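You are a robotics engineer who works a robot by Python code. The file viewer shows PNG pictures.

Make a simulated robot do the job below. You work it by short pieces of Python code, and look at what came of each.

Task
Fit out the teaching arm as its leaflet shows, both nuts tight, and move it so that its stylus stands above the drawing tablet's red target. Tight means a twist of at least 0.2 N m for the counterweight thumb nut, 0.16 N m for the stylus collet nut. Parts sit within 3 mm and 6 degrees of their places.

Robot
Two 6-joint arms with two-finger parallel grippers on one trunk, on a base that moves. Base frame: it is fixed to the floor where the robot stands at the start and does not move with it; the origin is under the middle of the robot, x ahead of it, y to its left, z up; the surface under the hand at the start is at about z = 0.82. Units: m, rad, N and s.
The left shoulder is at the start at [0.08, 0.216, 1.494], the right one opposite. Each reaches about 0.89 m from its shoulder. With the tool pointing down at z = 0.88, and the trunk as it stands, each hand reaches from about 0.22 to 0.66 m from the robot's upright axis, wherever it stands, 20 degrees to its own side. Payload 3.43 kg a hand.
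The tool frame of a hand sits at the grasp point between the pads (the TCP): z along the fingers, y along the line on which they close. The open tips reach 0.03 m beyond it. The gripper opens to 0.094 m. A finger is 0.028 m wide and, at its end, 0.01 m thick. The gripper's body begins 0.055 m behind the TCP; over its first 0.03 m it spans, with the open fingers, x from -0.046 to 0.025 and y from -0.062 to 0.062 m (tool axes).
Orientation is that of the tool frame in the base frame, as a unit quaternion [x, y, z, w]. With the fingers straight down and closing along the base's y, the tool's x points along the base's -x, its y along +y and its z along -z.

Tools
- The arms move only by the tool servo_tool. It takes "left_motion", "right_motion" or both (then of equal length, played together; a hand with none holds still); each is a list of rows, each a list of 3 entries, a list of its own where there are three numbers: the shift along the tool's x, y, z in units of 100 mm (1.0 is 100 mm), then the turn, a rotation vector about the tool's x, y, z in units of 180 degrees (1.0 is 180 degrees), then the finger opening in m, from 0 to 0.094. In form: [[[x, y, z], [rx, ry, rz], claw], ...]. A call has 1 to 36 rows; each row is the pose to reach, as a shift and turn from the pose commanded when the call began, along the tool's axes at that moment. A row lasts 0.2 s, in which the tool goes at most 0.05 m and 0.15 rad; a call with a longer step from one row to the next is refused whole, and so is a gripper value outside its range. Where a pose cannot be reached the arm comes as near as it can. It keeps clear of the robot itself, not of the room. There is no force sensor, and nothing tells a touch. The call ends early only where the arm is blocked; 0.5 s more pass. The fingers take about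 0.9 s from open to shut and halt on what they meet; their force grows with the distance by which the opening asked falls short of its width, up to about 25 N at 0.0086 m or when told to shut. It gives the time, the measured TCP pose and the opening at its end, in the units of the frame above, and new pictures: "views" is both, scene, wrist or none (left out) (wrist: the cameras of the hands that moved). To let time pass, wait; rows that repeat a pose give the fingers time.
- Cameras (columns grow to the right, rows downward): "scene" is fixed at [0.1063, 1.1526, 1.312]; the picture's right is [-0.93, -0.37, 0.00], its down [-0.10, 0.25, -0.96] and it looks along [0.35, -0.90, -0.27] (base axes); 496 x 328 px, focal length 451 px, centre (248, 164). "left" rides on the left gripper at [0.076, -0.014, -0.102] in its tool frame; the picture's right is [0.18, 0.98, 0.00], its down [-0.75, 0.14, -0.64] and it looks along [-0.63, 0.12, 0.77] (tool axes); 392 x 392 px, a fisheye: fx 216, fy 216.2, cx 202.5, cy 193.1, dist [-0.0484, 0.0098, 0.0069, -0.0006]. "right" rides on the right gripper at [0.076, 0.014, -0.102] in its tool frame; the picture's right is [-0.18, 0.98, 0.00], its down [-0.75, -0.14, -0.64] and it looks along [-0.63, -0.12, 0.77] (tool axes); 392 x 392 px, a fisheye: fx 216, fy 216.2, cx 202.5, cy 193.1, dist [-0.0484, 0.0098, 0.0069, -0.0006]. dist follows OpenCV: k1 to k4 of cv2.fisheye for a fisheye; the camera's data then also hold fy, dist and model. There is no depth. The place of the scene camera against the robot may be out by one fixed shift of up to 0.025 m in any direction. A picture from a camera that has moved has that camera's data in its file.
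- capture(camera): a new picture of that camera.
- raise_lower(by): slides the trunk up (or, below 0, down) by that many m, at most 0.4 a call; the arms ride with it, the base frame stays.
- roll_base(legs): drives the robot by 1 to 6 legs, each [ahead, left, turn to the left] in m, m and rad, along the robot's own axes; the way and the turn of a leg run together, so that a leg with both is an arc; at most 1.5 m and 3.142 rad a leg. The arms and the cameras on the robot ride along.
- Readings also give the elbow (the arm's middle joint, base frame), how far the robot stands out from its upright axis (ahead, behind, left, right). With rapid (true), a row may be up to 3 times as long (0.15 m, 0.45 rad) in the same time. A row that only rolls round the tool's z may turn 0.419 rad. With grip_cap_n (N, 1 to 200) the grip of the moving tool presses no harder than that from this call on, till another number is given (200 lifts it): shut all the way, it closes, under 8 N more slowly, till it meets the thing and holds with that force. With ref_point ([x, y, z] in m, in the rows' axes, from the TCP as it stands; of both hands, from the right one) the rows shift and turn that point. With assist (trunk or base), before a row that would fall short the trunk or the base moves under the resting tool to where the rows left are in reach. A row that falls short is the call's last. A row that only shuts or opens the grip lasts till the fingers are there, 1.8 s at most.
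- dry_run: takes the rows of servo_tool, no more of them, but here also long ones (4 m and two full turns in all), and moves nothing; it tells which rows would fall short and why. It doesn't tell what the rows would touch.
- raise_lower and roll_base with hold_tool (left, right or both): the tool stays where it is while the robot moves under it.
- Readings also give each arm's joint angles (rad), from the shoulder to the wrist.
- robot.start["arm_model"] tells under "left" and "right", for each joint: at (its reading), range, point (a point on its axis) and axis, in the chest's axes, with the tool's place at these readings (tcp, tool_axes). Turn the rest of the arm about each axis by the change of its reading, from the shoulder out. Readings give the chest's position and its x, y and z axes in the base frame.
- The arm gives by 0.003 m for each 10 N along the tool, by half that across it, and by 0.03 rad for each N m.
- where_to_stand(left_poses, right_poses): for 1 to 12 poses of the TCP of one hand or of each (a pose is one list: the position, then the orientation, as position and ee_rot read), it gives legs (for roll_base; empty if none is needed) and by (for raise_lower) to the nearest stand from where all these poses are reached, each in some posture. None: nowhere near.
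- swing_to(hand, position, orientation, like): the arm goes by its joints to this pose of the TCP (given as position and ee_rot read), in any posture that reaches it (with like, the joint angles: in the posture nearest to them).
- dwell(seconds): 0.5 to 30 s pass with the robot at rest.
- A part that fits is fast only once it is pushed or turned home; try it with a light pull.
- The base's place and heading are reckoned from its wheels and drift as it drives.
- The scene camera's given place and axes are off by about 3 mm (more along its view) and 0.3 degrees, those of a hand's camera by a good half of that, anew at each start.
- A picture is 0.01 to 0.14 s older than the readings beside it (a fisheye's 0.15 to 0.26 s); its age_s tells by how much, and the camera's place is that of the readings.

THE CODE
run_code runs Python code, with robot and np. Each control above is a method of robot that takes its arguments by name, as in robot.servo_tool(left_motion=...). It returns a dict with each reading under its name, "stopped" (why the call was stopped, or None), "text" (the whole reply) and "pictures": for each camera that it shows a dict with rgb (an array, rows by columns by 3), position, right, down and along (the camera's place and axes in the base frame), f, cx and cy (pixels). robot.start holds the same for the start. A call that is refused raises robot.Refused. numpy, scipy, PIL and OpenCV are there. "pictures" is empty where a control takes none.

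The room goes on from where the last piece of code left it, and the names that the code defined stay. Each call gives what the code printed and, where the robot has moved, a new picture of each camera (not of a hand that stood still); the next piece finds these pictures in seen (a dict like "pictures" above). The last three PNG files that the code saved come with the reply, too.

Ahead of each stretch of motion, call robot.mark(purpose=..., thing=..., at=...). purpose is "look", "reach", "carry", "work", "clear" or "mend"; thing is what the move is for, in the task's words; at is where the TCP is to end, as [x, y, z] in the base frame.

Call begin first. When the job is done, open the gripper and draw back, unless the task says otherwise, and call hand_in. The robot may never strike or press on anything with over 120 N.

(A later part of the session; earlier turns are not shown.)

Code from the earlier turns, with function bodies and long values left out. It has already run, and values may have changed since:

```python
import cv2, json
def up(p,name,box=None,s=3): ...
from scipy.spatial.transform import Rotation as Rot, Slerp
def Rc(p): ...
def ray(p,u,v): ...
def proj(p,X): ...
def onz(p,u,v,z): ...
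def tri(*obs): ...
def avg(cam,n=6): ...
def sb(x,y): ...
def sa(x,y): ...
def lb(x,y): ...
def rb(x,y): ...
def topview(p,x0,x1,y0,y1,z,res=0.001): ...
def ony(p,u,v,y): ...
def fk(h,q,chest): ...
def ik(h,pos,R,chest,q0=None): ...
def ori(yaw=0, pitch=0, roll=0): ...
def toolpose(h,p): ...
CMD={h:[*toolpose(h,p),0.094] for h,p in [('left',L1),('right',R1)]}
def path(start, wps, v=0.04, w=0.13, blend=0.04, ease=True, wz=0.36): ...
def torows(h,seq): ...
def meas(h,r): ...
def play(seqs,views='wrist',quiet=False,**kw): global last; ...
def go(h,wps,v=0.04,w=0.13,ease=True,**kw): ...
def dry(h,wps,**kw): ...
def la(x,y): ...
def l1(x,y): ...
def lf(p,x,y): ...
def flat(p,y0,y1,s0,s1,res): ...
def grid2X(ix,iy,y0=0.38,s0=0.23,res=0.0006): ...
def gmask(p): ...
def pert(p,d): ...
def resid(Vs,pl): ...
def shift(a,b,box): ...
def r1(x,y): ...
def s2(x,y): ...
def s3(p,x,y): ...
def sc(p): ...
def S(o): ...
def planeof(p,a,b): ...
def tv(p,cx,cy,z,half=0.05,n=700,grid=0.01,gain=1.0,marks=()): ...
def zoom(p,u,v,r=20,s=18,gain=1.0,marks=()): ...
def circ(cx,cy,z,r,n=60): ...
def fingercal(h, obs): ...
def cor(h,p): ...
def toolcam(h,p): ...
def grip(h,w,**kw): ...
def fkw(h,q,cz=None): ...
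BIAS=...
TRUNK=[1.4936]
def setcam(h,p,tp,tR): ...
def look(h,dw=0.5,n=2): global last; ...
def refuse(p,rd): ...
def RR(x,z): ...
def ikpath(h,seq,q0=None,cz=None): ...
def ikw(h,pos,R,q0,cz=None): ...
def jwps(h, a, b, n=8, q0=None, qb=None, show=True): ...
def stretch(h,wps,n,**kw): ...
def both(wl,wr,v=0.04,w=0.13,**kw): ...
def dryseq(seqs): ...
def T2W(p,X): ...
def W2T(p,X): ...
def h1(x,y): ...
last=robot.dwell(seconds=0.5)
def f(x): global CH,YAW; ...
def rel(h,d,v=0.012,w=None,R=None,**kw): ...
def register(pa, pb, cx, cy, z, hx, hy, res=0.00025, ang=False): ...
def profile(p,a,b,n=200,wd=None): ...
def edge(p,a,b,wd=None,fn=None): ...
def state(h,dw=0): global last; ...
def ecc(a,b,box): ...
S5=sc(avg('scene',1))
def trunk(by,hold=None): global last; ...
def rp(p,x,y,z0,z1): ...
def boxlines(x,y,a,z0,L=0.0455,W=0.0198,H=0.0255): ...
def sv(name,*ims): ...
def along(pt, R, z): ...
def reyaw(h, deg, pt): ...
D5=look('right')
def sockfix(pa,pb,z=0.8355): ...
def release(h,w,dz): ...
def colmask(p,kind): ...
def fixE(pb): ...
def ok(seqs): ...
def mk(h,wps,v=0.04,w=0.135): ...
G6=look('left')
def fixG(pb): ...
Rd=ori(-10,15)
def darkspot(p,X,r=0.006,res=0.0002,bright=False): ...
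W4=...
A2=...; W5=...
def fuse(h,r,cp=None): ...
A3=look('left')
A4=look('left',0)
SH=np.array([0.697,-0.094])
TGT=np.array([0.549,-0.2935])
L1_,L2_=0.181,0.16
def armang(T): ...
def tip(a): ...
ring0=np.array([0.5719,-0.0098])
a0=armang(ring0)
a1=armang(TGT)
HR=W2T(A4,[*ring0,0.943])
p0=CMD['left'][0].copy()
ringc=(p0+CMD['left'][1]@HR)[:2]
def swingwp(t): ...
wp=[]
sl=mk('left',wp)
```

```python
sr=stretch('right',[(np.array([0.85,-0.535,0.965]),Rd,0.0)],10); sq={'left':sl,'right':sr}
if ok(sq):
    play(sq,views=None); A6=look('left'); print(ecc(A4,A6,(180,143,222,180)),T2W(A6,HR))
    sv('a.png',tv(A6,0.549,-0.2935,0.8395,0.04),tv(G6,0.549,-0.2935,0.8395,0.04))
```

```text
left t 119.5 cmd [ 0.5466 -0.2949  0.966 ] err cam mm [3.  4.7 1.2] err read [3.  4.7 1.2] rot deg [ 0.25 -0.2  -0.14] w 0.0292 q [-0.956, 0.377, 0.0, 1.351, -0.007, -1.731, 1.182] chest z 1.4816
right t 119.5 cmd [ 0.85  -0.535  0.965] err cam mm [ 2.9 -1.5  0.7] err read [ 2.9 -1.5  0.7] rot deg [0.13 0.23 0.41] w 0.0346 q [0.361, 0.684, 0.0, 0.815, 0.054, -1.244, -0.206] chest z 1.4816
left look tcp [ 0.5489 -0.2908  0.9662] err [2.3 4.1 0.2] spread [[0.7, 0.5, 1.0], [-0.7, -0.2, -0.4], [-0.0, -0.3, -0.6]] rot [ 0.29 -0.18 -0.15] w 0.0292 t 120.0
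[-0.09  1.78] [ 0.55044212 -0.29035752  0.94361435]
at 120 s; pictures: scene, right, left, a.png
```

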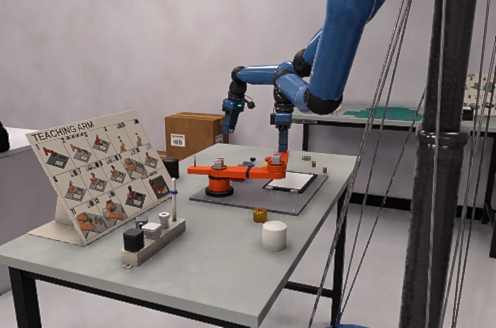

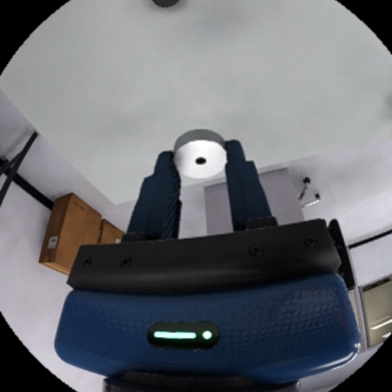

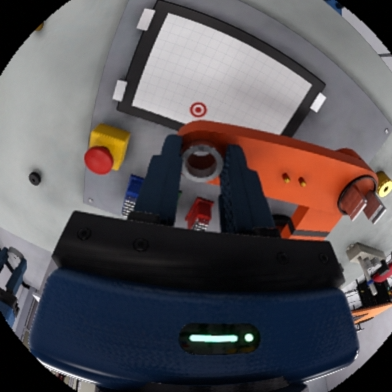

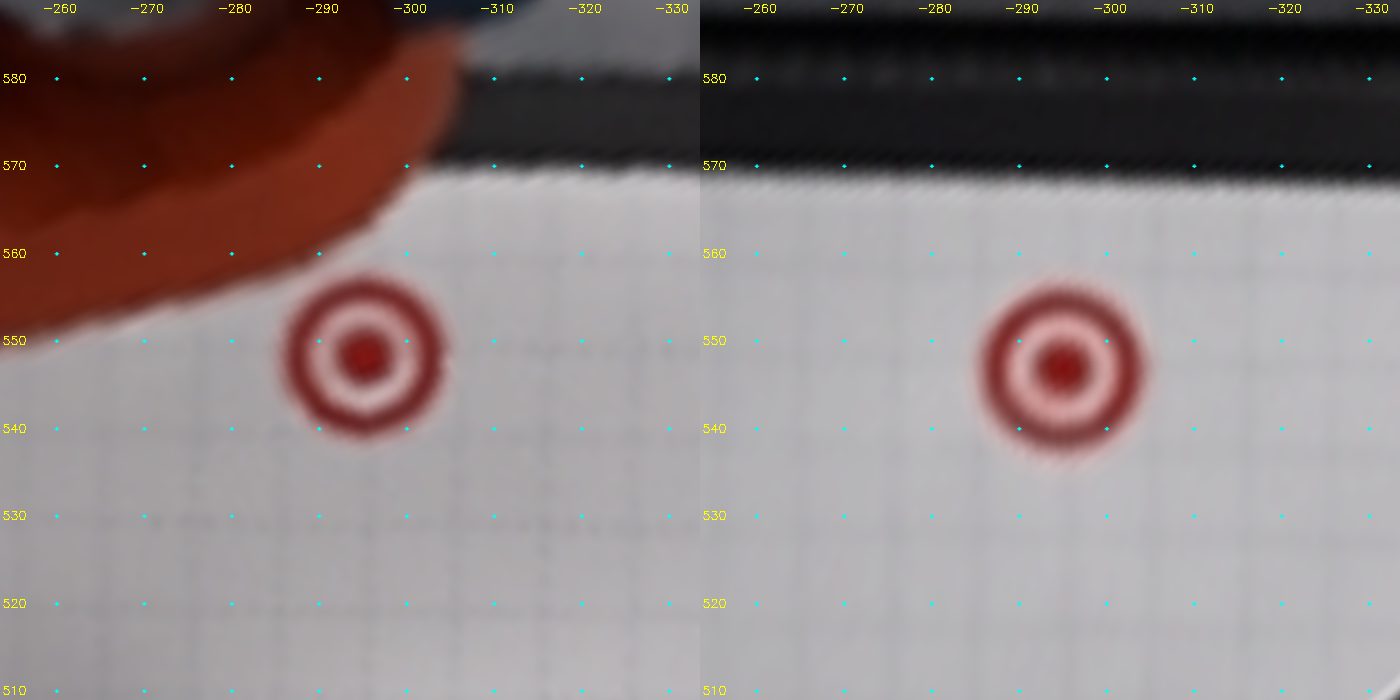

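```python
rel('left',[-0.0037,-0.0052,0],v=0.005)
A7=look('left')
def redspot(p,X,r=0.013):
    res=0.0002; xs=X[0]+np.arange(-r,r+res/2,res); ys=X[1]+np.arange(-r,r+res/2,res); G_=np.stack(np.broadcast_arrays(xs[:,None],ys[None,:],X[2]),-1)
    uv=proj(p,G_).astype(np.float32); v=cv2.remap(p['rgb'].astype(np.float32),uv[...,0],uv[...,1],cv2.INTER_CUBIC)
    ins=np.hypot(G_[...,0]-X[0],G_[...,1]-X[1])<r; m=(v[...,1]<0.6*np.percentile(v[...,1][ins],90))&ins
    return G_[m].mean(0)
sv('a.png',tv(A7,0.548,-0.2953,0.840,0.025,grid=0.005),tv(A7,0.548,-0.2953,0.943,0.025,grid=0.005))
```

```text
left look tcp [ 0.5456 -0.2961  0.965 ] err [ 2.7  4.  -1. ] spread [[-0.1, 0.5, 0.5], [-0.2, -1.1, -0.1], [0.3, 0.6, -0.4]] rot [ 0.2  -0.52 -0.75] w 0.0293 t 121.4
at 121 s; pictures: scene, left, a.png
```

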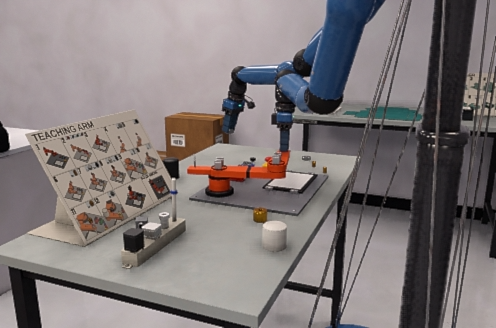

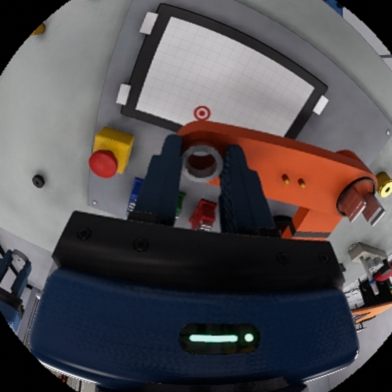

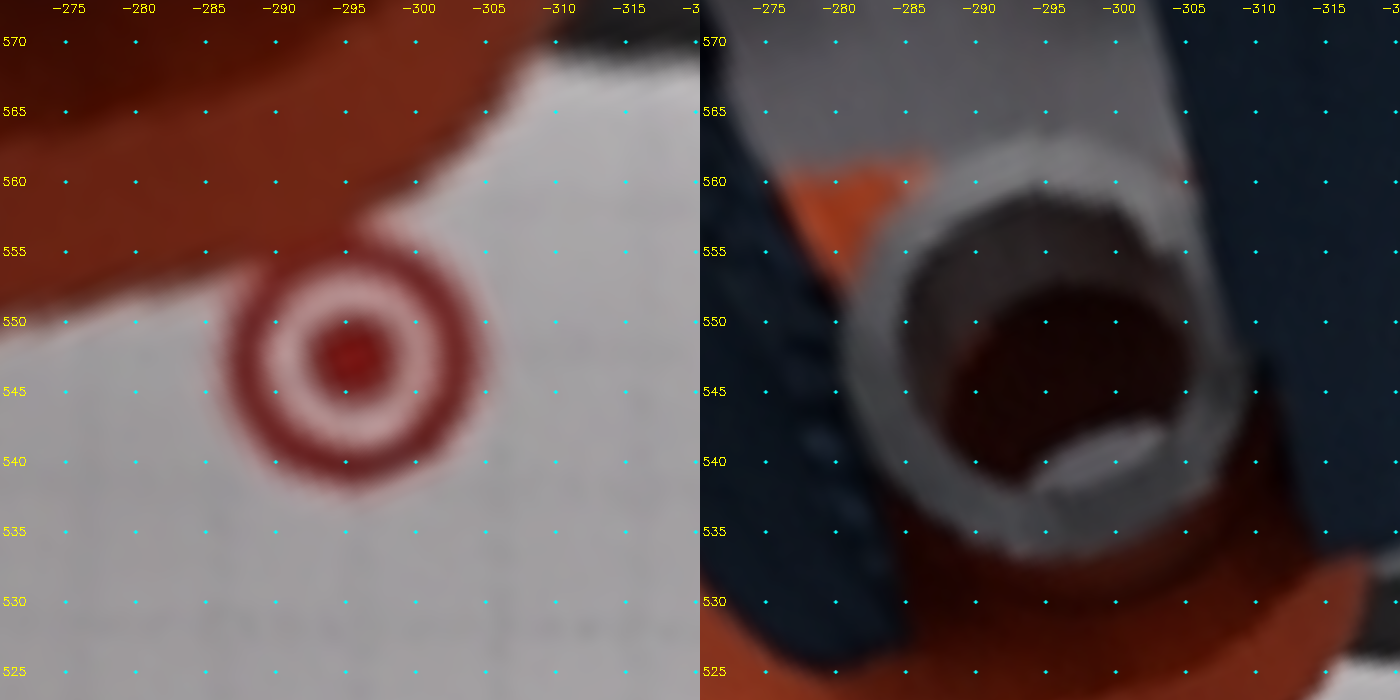

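```python
robot.mark(purpose='clear',thing='teaching arm',at=[0.66,0.10,1.02])
p,R,_=CMD['left']; play({'left':[(p+[0,0.0015,0],R,0.0),(p+[0,0.0015,0],R,0.056)]},views=None,quiet=True)
sl=mk('left',[(p+[0.002,0.003,0.045],ori(10,3),0.056,0.025),([0.60,-0.12,1.03],ori(-20,15),0.056),([0.66,0.10,1.02],ori(-60,35),0.07)])
Rs=ori(13,15); HD=W2T(W4,[0.89185,-0.43665,0.8218]); print(HD*1e3)
g=np.array([0.77,-0.0766,0.99])-Rs@HD
sr=mk('right',[([0.82,-0.40,1.01],ori(-3,15),0.0),(g+[0.01,-0.08,0.005],ori(10,15),0.0),(g,Rs,0.0,0.025)])
sr=[tuple(CMD['right'])]*4+sr; sq={'left':sl,'right':sr}; print(len(sl),len(sr))
if ok(sq):
    robot.mark(purpose='carry',thing='counterweight disc',at=(g-[0,0,0.075]).tolist())
    play(sq,views=None); W6=look('right'); A8=look('left',0); print(ecc(W4,W6,(185,150,218,170)),T2W(W6,HD))
    sv('a.png',zoom(W6,202,120,45,8),cv2.resize(A8['rgb'][:260],None,fx=2.75,fy=2.75,interpolation=cv2.INTER_CUBIC))
```

```text
[ 5.55022841 -0.10115782 34.97227241]
14 19
left t 126.9 cmd [0.66 0.1  1.02] err cam mm [ 0.8  0.9 -0.9] err read [ 0.8  0.9 -0.9] rot deg [-0.2  -0.37  0.1 ] w 0.0703 q [0.283, -0.009, 0.0, 1.913, 0.6, -1.702, -1.182] chest z 1.4799
right t 126.9 cmd [ 0.7664 -0.0773  1.0252] err cam mm [-1.6 -1.5  0.6] err read [-1.6 -1.5  0.6] rot deg [ 0.13 -0.02  0.1 ] w 0.0346 q [-0.483, 0.442, 0.0, 1.417, -0.065, -1.602, 0.241] chest z 1.4799
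right look tcp [ 0.7644 -0.0795  1.0257] err [-2.  -2.2  0.5] spread [[0.4, 0.7, 0.2], [0.3, -1.1, 0.0], [-0.7, 0.4, -0.2]] rot [ 0.06 -0.04  0.14] w 0.0346 t 127.4
left look tcp [0.6606 0.1005 1.0191] err [ 0.6  0.5 -0.9] spread [[0.1, 0.6, 0.0], [-0.0, -0.7, -0.5], [-0.0, 0.1, 0.5]] rot [-0.15 -0.39  0.09] w 0.0703 t 127.4
[ 0.05 -0.34] [ 0.76804253 -0.07872346  0.9904808 ]
at 127 s; pictures: scene, right, left, a.png
```

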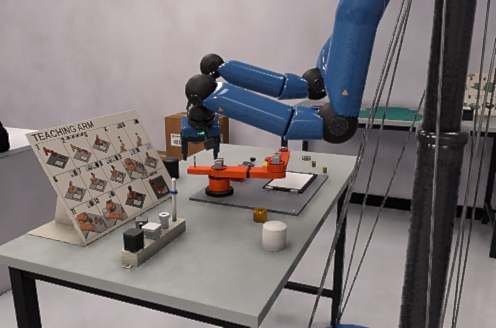

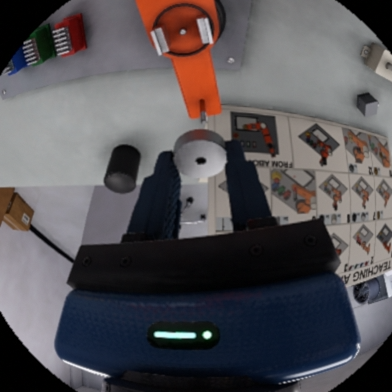

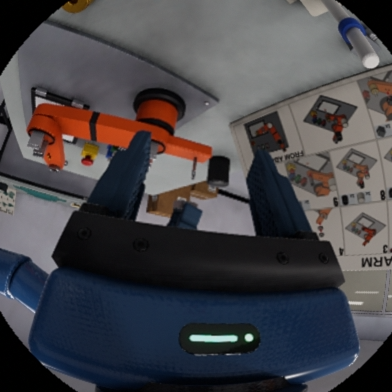

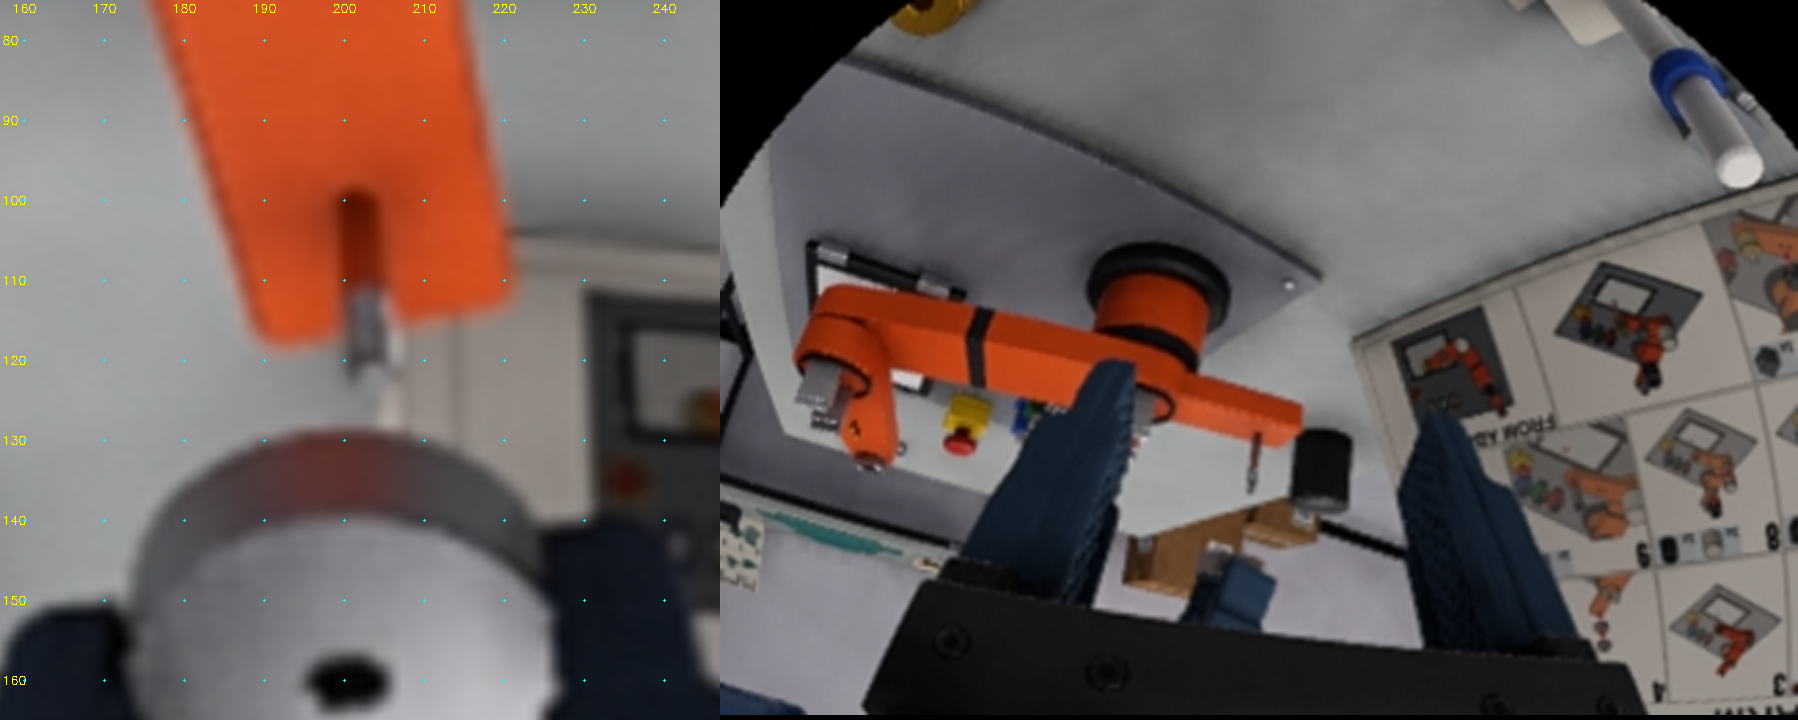

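```python
b=tri((W6,201.7,100.8),(A8,194.8,157.8)); t=tri((W6,204.3,122.3),(A8,193,178)); print(b,t)
def cyl(x,y,z0,z1,r): return [circ(x,y,z0,r,24),circ(x,y,z1,r,24)]
mk_=cyl(b[0][0],b[0][1],b[0][2],t[0][2],0.003)
sv('a.png',zoom(W6,203,112,18,20,1.0,marks=mk_),zoom(A8,194,168,18,20,1.3,marks=mk_))
sv('b.png',zoom(W6,185,32,36,12,1.1))
```

```text
(array([ 0.7714, -0.0736,  0.9127]), [0.0001, 0.0001]) (array([ 0.7728, -0.073 ,  0.9483]), [0.0005, 0.0005])
at 127 s; pictures: a.png, b.png
```

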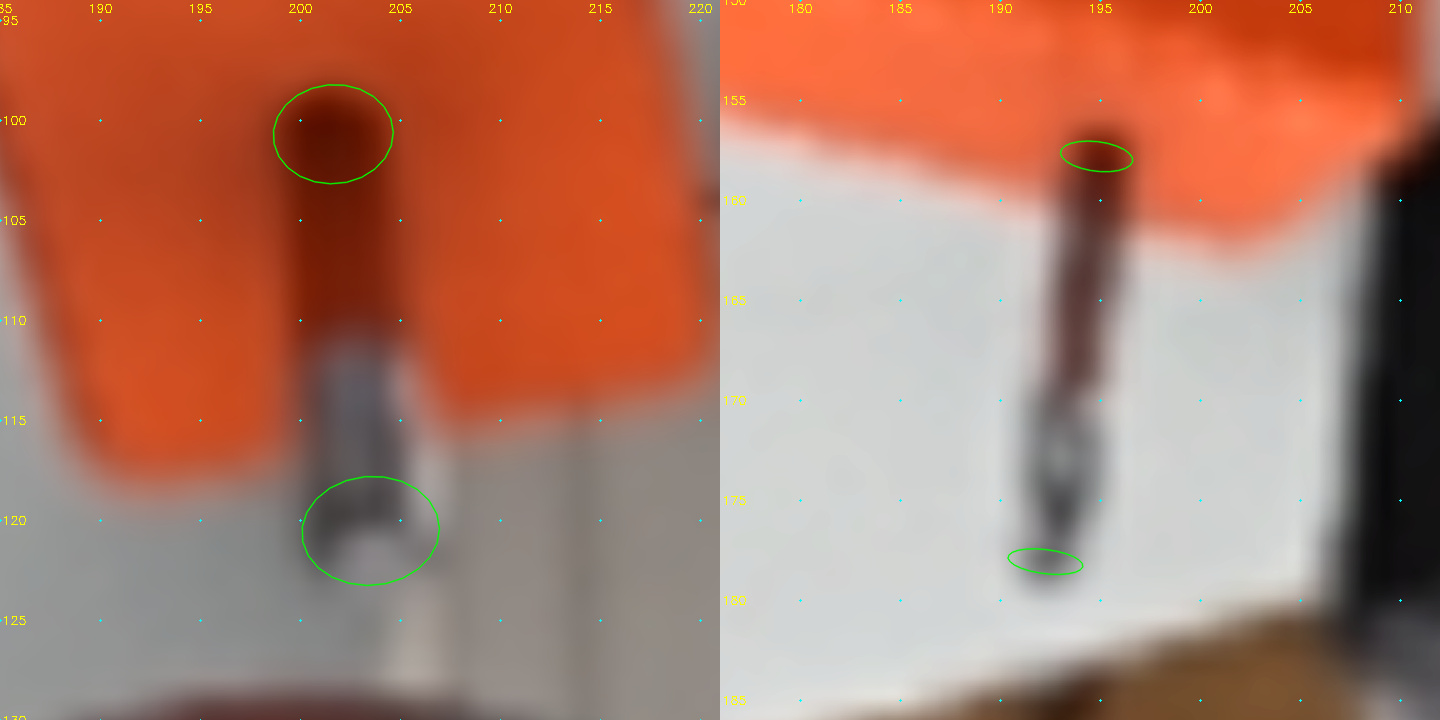

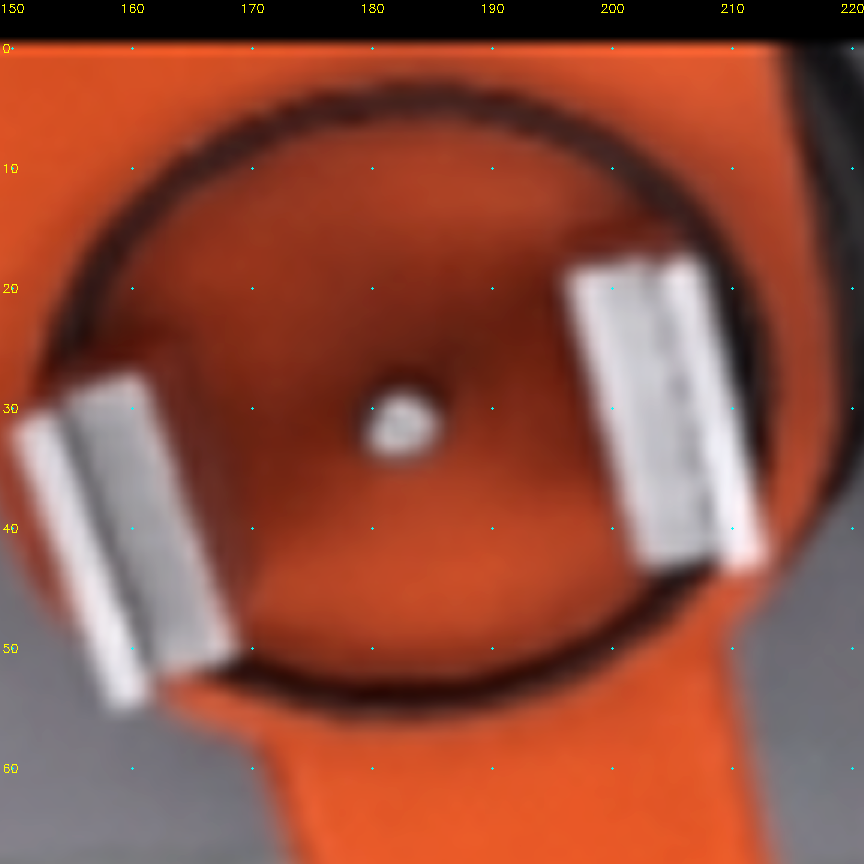

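```python
STUD=np.array([0.7715,-0.0735]); HD[0]+=0.0002
cur=T2W(W6,HD); rel('right',np.r_[STUD,0.956]-cur-[0.0005,0.0005,0],v=0.016)
W7=look('right'); A9=look('left',0); cur=T2W(W7,HD)
def fixW(pa,pb):
    a=[register(pa,pb,0.738,-0.083,0.913,0.016,0.03),register(pa,pb,0.752,-0.055,0.8305,0.01,0.01)]; print(a); return a[0][0]*1e-3
print(cur,STUD+fixW(W6,W7))
sv('a.png',zoom(W7,202,130,45,8,marks=cyl(*STUD,0.9127,0.95,0.00275)),zoom(A9,194,180,24,15,1.3,marks=cyl(*STUD,0.9127,0.95,0.00275)+cyl(*cur[:2],cur[2],cur[2]+0.0102,0.019)))
```

```text
right look tcp [ 0.7695 -0.0743  0.9913] err [-0.1 -1.7  0.5] spread [[0.8, 0.2, -0.2], [-0.5, -0.3, -0.3], [-0.4, 0.1, 0.5]] rot [ 0.08 -0.04  0.16] w 0.0346 t 129.0
left look tcp [0.6606 0.1005 1.0191] err [ 0.6  0.5 -0.9] spread [[0.1, 0.6, 0.0], [-0.0, -0.7, -0.5], [-0.0, 0.1, 0.5]] rot [-0.15 -0.39  0.08] w 0.0703 t 129.0
[(array([-0.46,  0.3 ]), 0.974), (array([-1.48, -1.5 ]), 0.989)]
[ 0.77291086 -0.07351342  0.95605064] [ 0.77104 -0.0732 ]
at 129 s; pictures: scene, right, a.png
```

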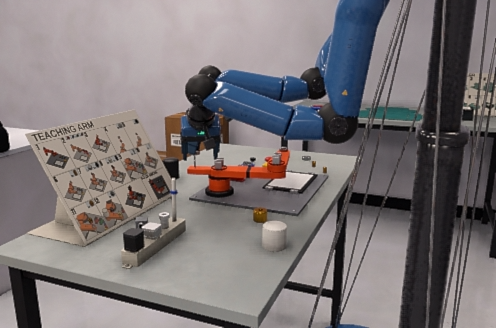

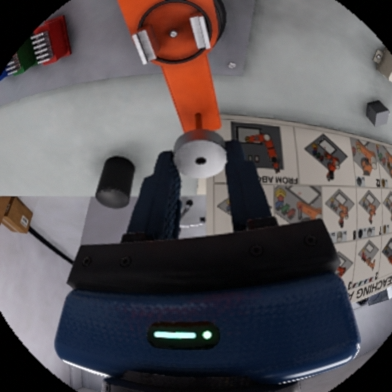

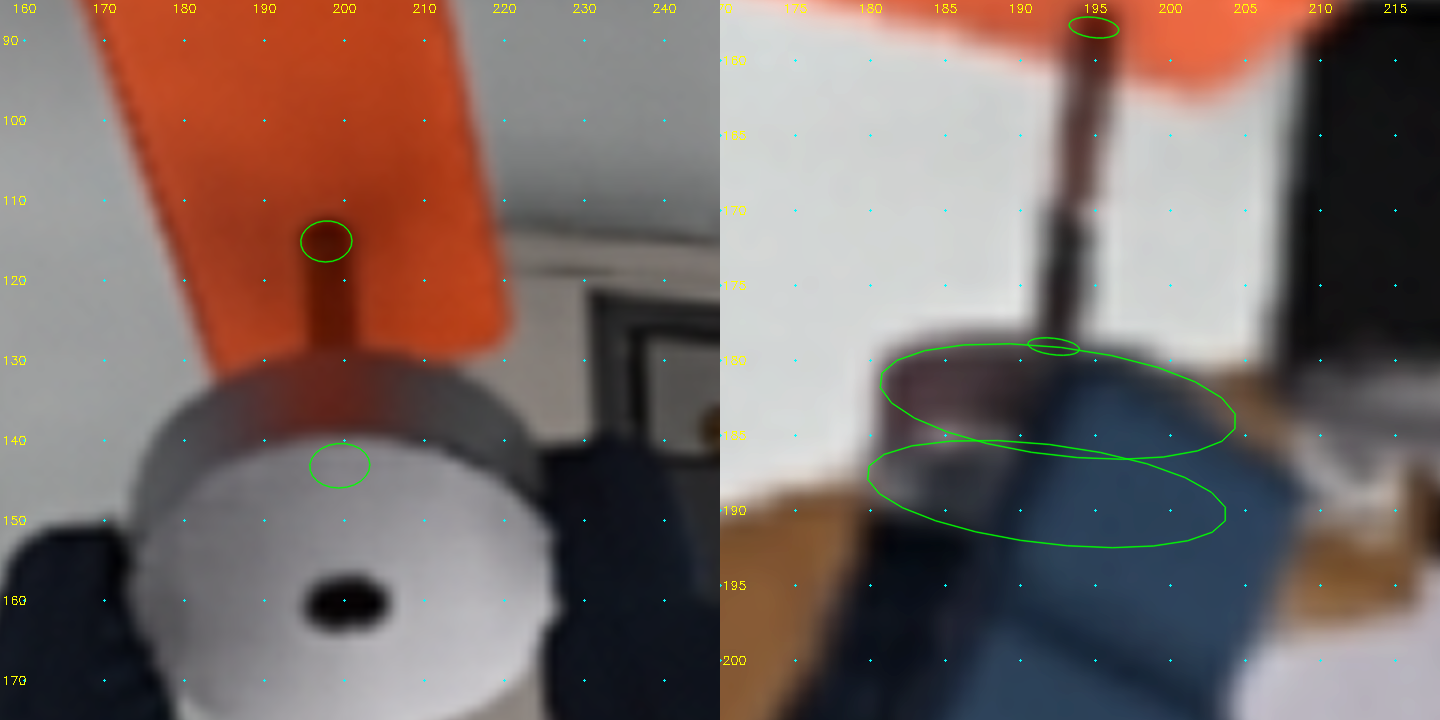

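```python
p,R,_=CMD['right']; d=np.array([-0.0019,0.0004,0])
go('right',[(p+d+[0,0,-0.002],R,0.0,0.003),(p+d+[0,0,-0.014],R,0.0,0.005)],views=None,quiet=True)
W8=look('right',0); e=W8['tp']-CMD['right'][0]; print(ecc(W7,W8,(185,150,218,170)))
sv('a.png',zoom(W8,202,145,40,9))
```

```text
right look tcp [ 0.769  -0.0734  0.977 ] err [ 1.3 -1.3  0.2] spread [[0.4, 0.8, -1.0], [0.4, -1.0, 0.2], [-0.9, 0.2, 0.8]] rot [ 0.07 -0.12  0.11] w 0.0346 t 130.4
[0.05 0.61]
at 130 s; pictures: scene, right, a.png
```

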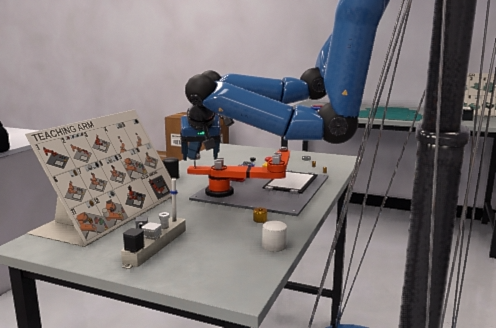

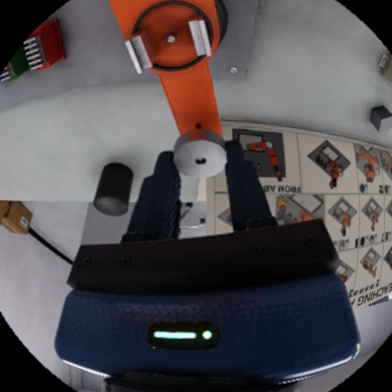

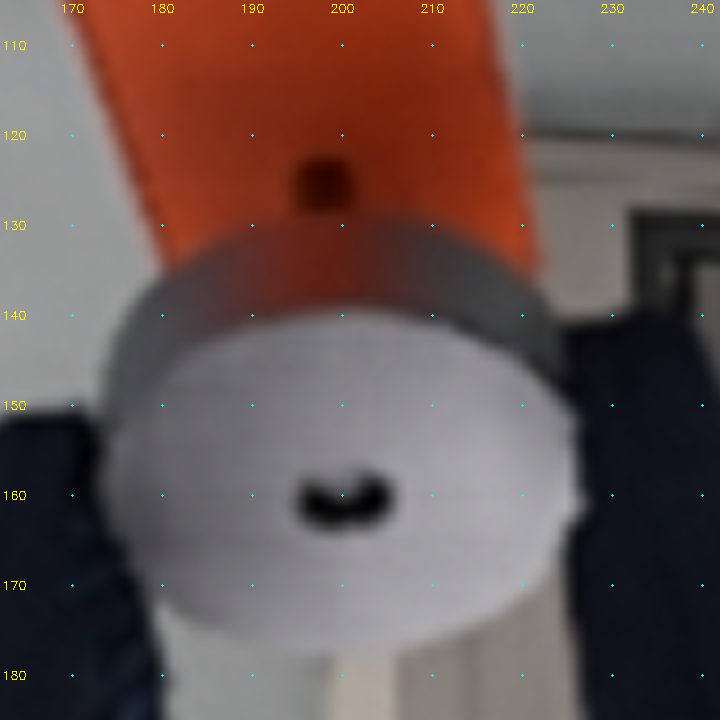

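```python
rel('right',[-0.0003,0,-0.0305],v=0.01)
W9=look('right',0); print(T2W(W9,HD))
if abs(T2W(W9,HD)[2]-0.9127)<0.003:
    robot.mark(purpose='clear',thing='counterweight disc',at=[0.765,-0.075,1.0])
    grip('right',0.06)
    Rd=ori(-15,10); gd=along([0.550+0.003,-0.6351-0.0008,0.8265],Rd,0.8555)
    p,R,_=CMD['right']
    sr=mk('right',[(p+[-0.004,-0.001,0.05],R,0.06,0.025),([0.75,-0.20,1.01],ori(5,14),0.066),([0.62,-0.50,0.97],ori(-10,11),0.066),(gd+[-0.004,0.001,0.04],Rd,0.066,0.03)])
    if ok({'right':sr}):
        robot.mark(purpose='reach',thing='second counterweight disc',at=gd.tolist())
        play({'right':sr},views=None); W10=look('right'); c_,d_,k_=darkspot(W10,[0.550,-0.6351,0.832],0.008); print(c_,d_,k_)
        A10=look('left',0); sv('a.png',zoom(A10,194,168,24,15,1.3,marks=cyl(*STUD,0.9127,0.9229,0.019)),zoom(W10,202,130,40,9))
```

```text
right look tcp [ 0.7681 -0.0736  0.949 ] err [ 0.7 -1.4  2.7] spread [[0.4, 0.6, -0.3], [0.9, -0.7, -0.2], [-1.3, 0.1, 0.5]] rot [ 0.12 -0.22  0.11] w 0.0346 t 131.8
[ 0.77163299 -0.07283113  0.91374954]
right width 0.0596 t 132.5
right t 138.0 cmd [ 0.5441 -0.6336  0.8955] err cam mm [ 3.  -1.   0.2] err read [ 3.  -1.   0.2] rot deg [ 0.26 -0.1   0.03] w 0.0664 q [0.885, 0.093, 0.0, 1.511, 0.106, -1.466, -0.632] chest z 1.4819
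right look tcp [ 0.5463 -0.6342  0.8959] err [ 2.3 -0.6  0.4] spread [[0.9, -0.5, -0.2], [-1.0, -1.1, 0.5], [0.2, 1.7, -0.3]] rot [ 0.27 -0.05  0.05] w 0.0664 t 138.5
[ 0.55131538 -0.63426923  0.832     ] 0.006610414599350845 225.35992
left look tcp [0.6603 0.0999 1.0197] err [ 0.3 -0.1 -0.3] spread [[-0.4, -0.5, -0.5], [0.3, -0.1, 0.5], [0.1, 0.6, 0.0]] rot [-0.15 -0.39  0.08] w 0.0703 t 138.5
at 139 s; pictures: scene, right, a.png
```

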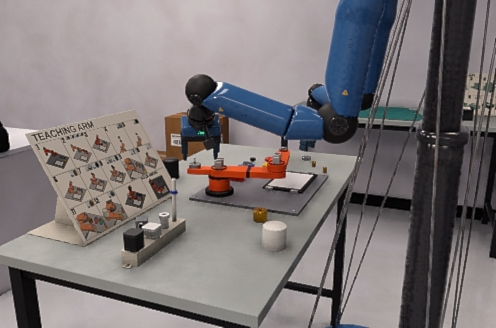

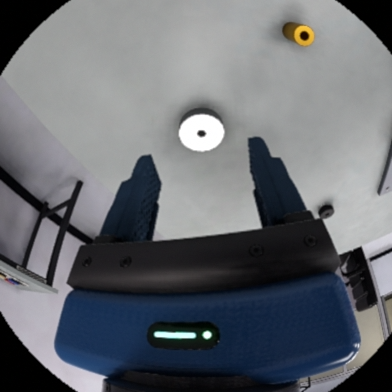

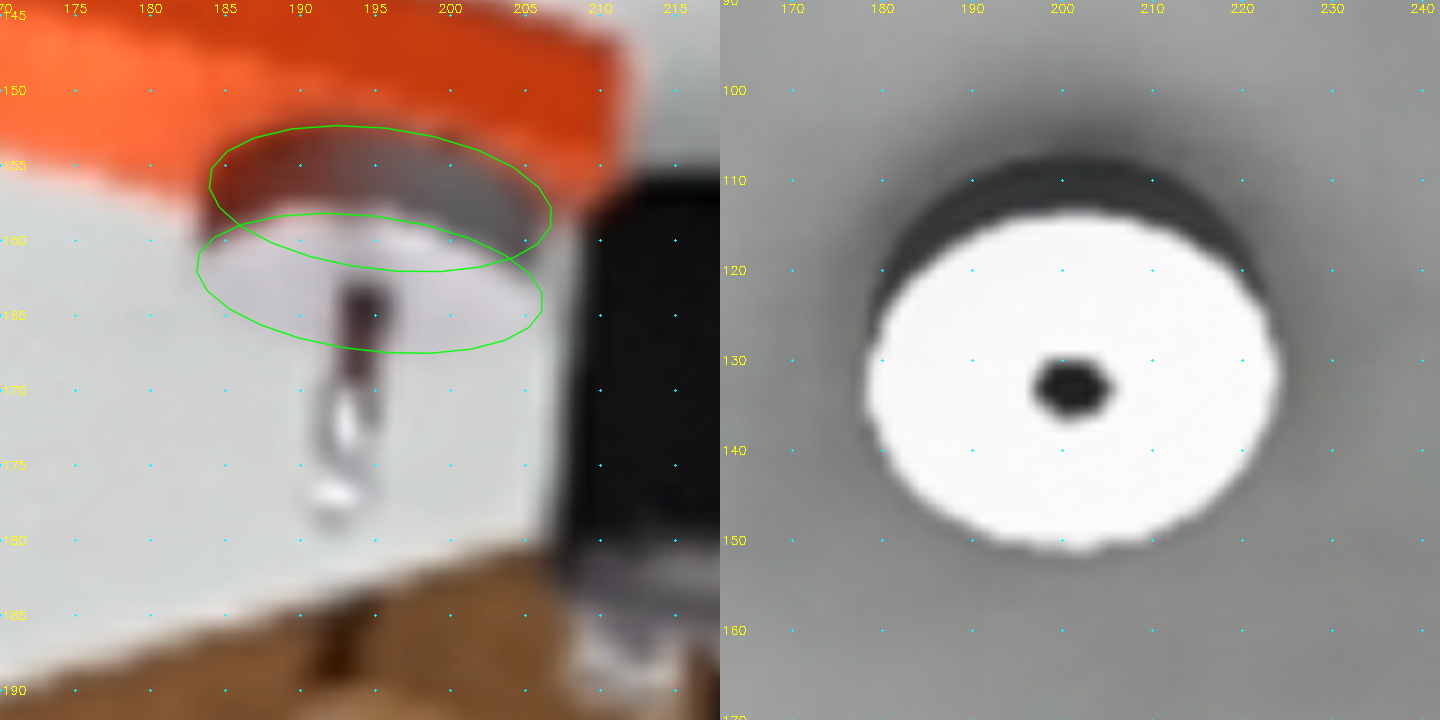

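```python
gd=along([0.5513+0.003,-0.6343-0.0008,0.8265],Rd,0.8555)-np.array([0.0022,-0.0005,0.0003])
go('right',[(gd,Rd,0.066,0.014)],views=None,quiet=True)
W11=look('right',0); c_,d_,k_=darkspot(W11,[0.5513,-0.6343,0.832],0.008); print(c_,d_,k_,W2T(W11,c_)*1e3)
assert k_>80 and 0.0055<d_<0.009
grip('right',0.0); W12=look('right',0); c_,d_,k_=darkspot(W12,[0.5513,-0.6343,0.832],0.008); HD=W2T(W12,c_-[0,0,0.0102]); print(c_,HD*1e3)
assert 0.032<last['right_width']<0.039
Rs=ori(13,10); g=np.r_[STUD,0.957]-Rs@HD+[0,0.0015,-0.0005]
sr=mk('right',[(gd+[0.002,0.003,0.05],Rd,0.0,0.025),([0.66,-0.45,0.985],ori(-5,10),0.0),(g+[-0.005,-0.09,0.025],ori(10,10),0.0),(g+[0,0,0.018],Rs,0.0,0.03),(g,Rs,0.0,0.012)])
assert ok({'right':sr})
robot.mark(purpose='carry',thing='second counterweight disc',at=(g-[0,0,0.034]).tolist())
play({'right':sr},views=None); W13=look('right'); cur=T2W(W13,HD); print(ecc(W12,W13,(185,145,218,170)),cur,STUD+fixW(W7,W13))
A11=look('left',0)
sv('a.png',zoom(W13,202,130,45,8,marks=cyl(*STUD,0.9229,0.95,0.00275)+[circ(*STUD,0.9229,0.019)]),zoom(A11,194,180,24,15,1.3,marks=cyl(*STUD,0.9127,0.95,0.00275)+cyl(*cur[:2],cur[2],cur[2]+0.0102,0.019)))
```

```text
right look tcp [ 0.5501 -0.6337  0.8561] err [ 2.9 -0.4  0.9] spread [[0.3, -0.6, -1.0], [0.1, -0.5, 0.7], [-0.4, 1.1, 0.3]] rot [ 0.3  -0.07  0.09] w 0.0664 t 139.8
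[ 0.5485711  -0.63465659  0.832     ] 0.006781549406723665 227.25168 [ 5.38652204 -1.46601278 23.46564686]
right width 0.0374 t 141.0
right look tcp [ 0.5503 -0.6337  0.8563] err [ 3.1 -0.4  1.1] spread [[0.2, -0.4, -1.2], [0.3, -0.8, 1.1], [-0.5, 1.3, 0.0]] rot [ 0.24 -0.07  0.09] w 0.0374 t 141.0
[ 0.55145005 -0.6339547   0.832     ] [ 4.80704227 -0.10075834 34.14872931]
right t 145.8 cmd [ 0.7703 -0.0722  0.991 ] err cam mm [ 1.  -0.4  0.6] err read [ 1.  -0.4  0.6] rot deg [-0.01  0.3  -0.09] w 0.0374 q [-0.48, 0.515, 0.0, 1.204, -0.04, -1.553, 0.248] chest z 1.4819
right look tcp [ 0.7718 -0.0734  0.9929] err [ 1.5 -1.2  1.9] spread [[-0.2, 0.8, -0.8], [-0.2, -1.0, 1.1], [0.3, 0.2, -0.2]] rot [ 0.03  0.22 -0.09] w 0.0374 t 146.3
[(array([ 0.06, -0.2 ]), 0.963), (array([0.95, 0.02]), 0.995)]
[-0.3  -0.19] [ 0.77283009 -0.07321739  0.95844133] [ 0.77156 -0.0737 ]
left look tcp [0.661  0.1002 1.0197] err [ 1.   0.2 -0.3] spread [[0.7, 0.2, -0.4], [-0.4, -0.4, 0.5], [-0.4, 0.3, -0.1]] rot [-0.15 -0.39  0.08] w 0.0703 t 146.3
at 146 s; pictures: scene, right, a.png
```

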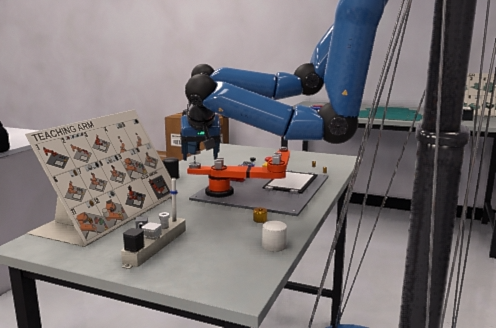

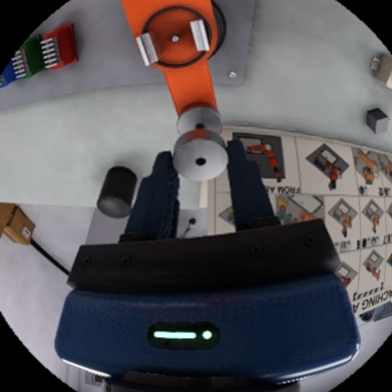

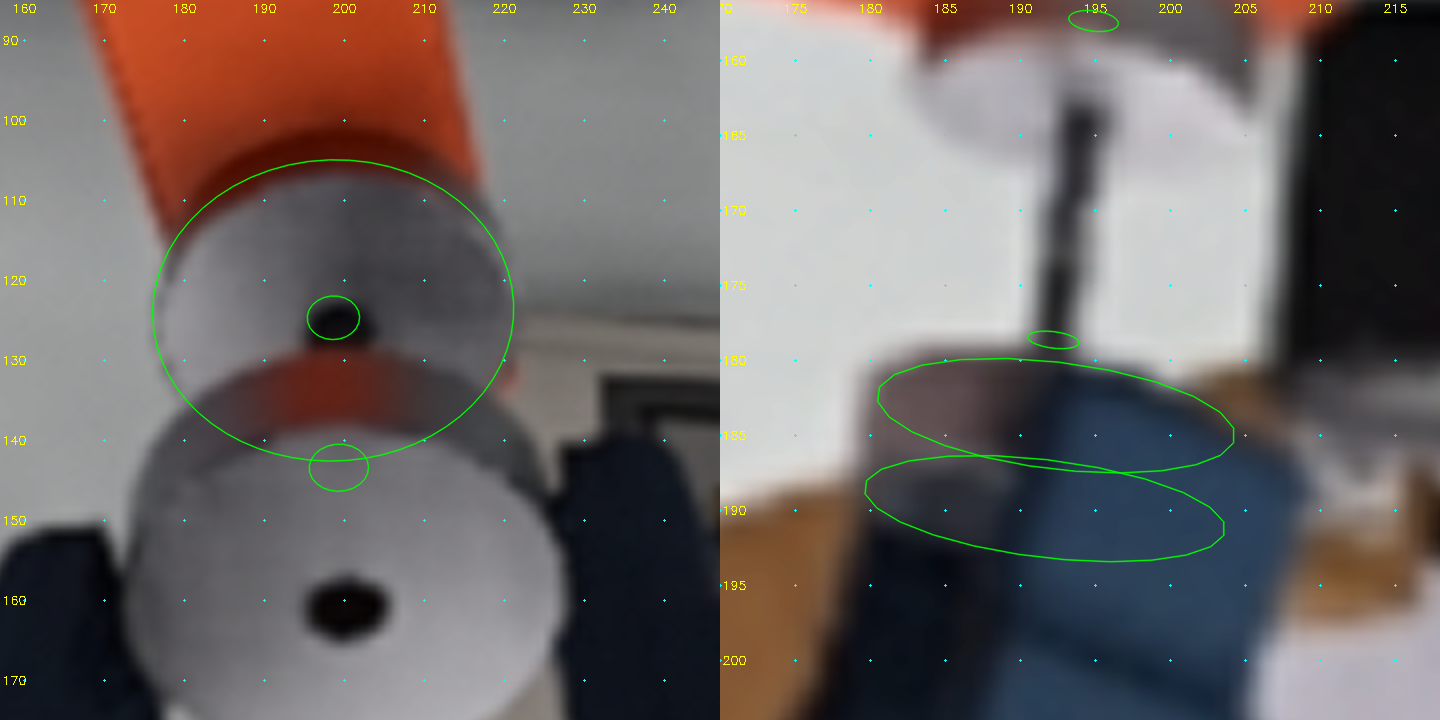

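```python
rel('right',[-0.0005,-0.0002,-0.015],v=0.005)
tp,_=state('right'); e=tp-CMD['right'][0]
assert e[2]<0.0035
rel('right',[0,0,-0.0225],v=0.01)
W14=look('right',0); print(T2W(W14,HD),ecc(W13,W14,(175,140,228,152)))
sv('a.png',zoom(W14,202,150,45,8),tv(W10,0.745,-0.513,0.838,0.03),tv(W5,0.745,-0.513,0.838,0.03))
sv('b.png',zoom(W5,57,23,20,18,1.8),zoom(W10,326,211,20,18,1.8))
sv('c.png',zoom(D5,63,203,20,18,1.8),zoom(S5,252.5,159.5,10,36,1.3))
```

```text
right cmd [ 0.7698 -0.0724  0.976 ] at [ 0.7721 -0.0731  0.9769] err [ 2.3 -0.7  0.9] rot [-0.03  0.25 -0.13] w 0.0374 t 147.5
right look tcp [ 0.7725 -0.0727  0.9598] err [ 2.7 -0.4  6.3] spread [[0.5, 0.2, 0.2], [0.7, -0.5, 0.1], [-1.2, 0.2, -0.3]] rot [-0.05 -0.11  0.33] w 0.0374 t 148.7
[ 0.77372763 -0.07257928  0.92533136] [3.96 3.45]
at 149 s; pictures: scene, right, b.png, c.png
```

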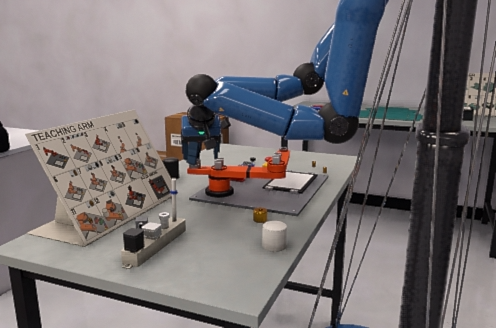

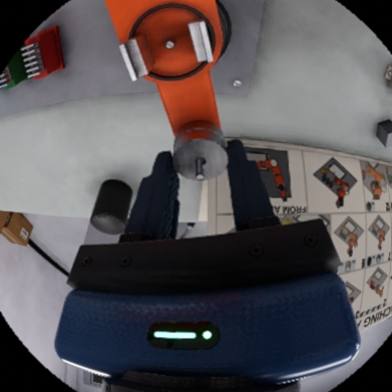

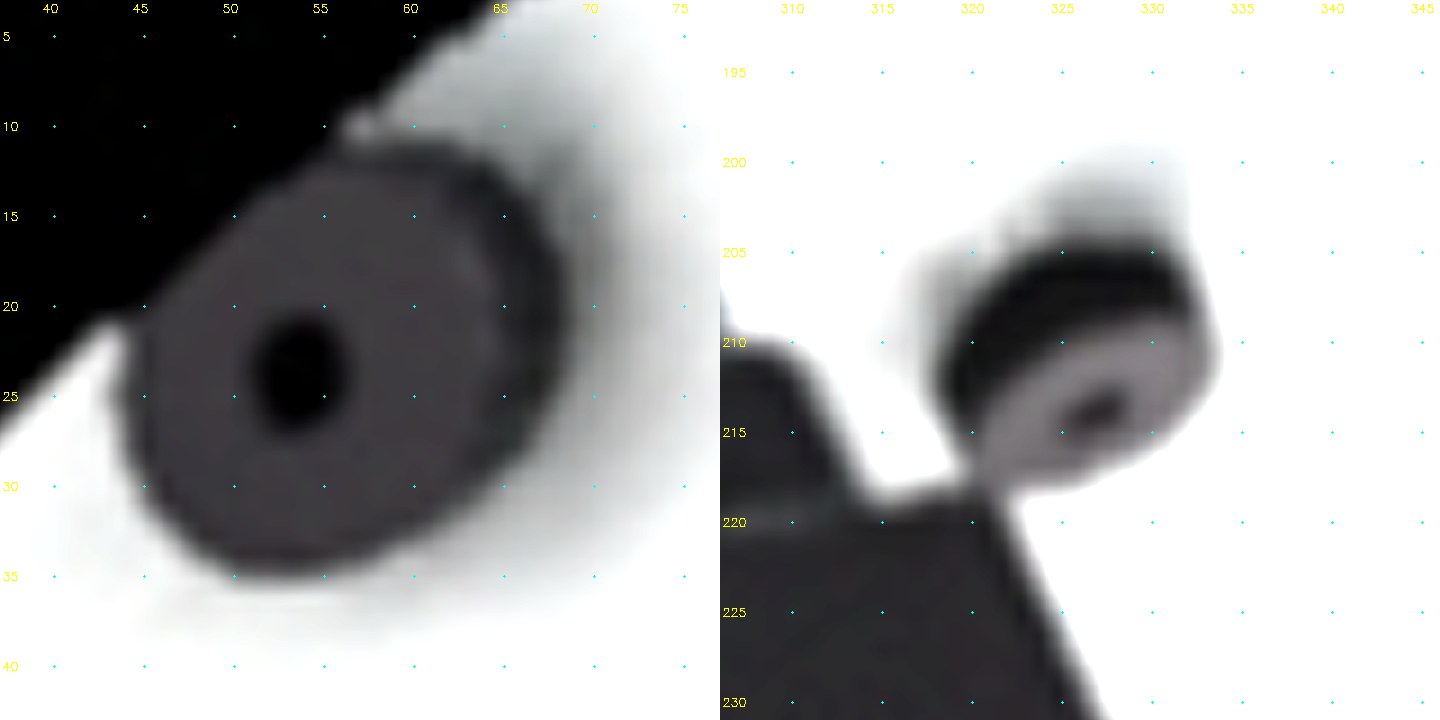

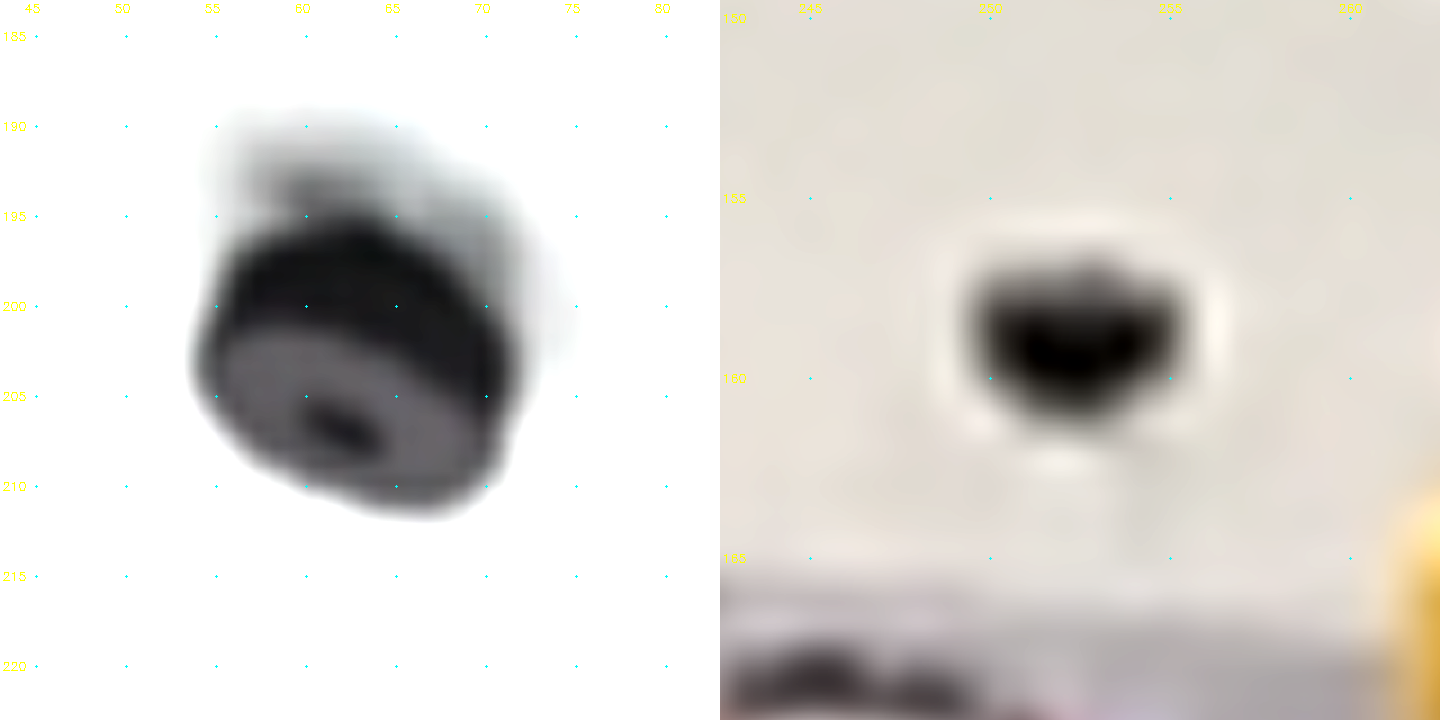

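```python
N=tri((W5,53.7,23.8),(W10,327,213.8),(D5,62,206.7)); print(N); N=N[0]
robot.mark(purpose='clear',thing='second counterweight disc',at=[0.768,-0.075,1.0])
release('right',0.06,0.004)
p,R,_=CMD['right']; Rn=ori(50,0); gn=np.array([N[0]-0.002,N[1]+0.0005,0.857])
sr=mk('right',[(p+[-0.002,-0.001,0.042],R,0.06,0.025),([0.765,-0.20,1.0],ori(20,7),0.06),([0.75,-0.43,0.955],ori(42,2),0.056),(gn+[0,0,0.04],Rn,0.056,0.03)])
print(ok({'right':sr+[(gn,Rn,0.056)]}))
assert ok({'right':sr})
robot.mark(purpose='reach',thing='counterweight thumb nut',at=gn.tolist())
play({'right':sr},views=None); N1=look('right'); A12=look('left',0)
sv('a.png',tv(N1,N[0],N[1],N[2],0.025,gain=1.6,grid=0.005),zoom(A12,194,168,24,15,1.3,marks=cyl(*STUD,0.9127,0.9331,0.019)))
```

```text
(array([ 0.746 , -0.5238,  0.8349]), [0.0006, 0.0003, 0.0005])
True
right t 153.4 cmd [ 0.744  -0.5233  0.897 ] err cam mm [ 3.6  0.6 -0.1] err read [ 3.6  0.6 -0.1] rot deg [ 0.26 -0.01  0.31] w 0.0571 q [0.389, 0.52, 0.0, 0.906, 0.003, -1.426, -1.271] chest z 1.4807
right look tcp [ 0.7471 -0.5224  0.8972] err [3.1 0.9 0.2] spread [[0.3, -0.0, -0.4], [-0.1, -0.5, -0.2], [-0.1, 0.5, 0.6]] rot [ 0.1  -0.07  0.31] w 0.0571 t 153.9
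left look tcp [0.6604 0.1007 1.0193] err [ 0.4  0.7 -0.7] spread [[-0.3, -0.6, 1.0], [0.2, -0.9, -0.3], [0.1, 1.4, -0.7]] rot [-0.15 -0.37  0.11] w 0.0703 t 153.9
at 154 s; pictures: scene, right, a.png
```

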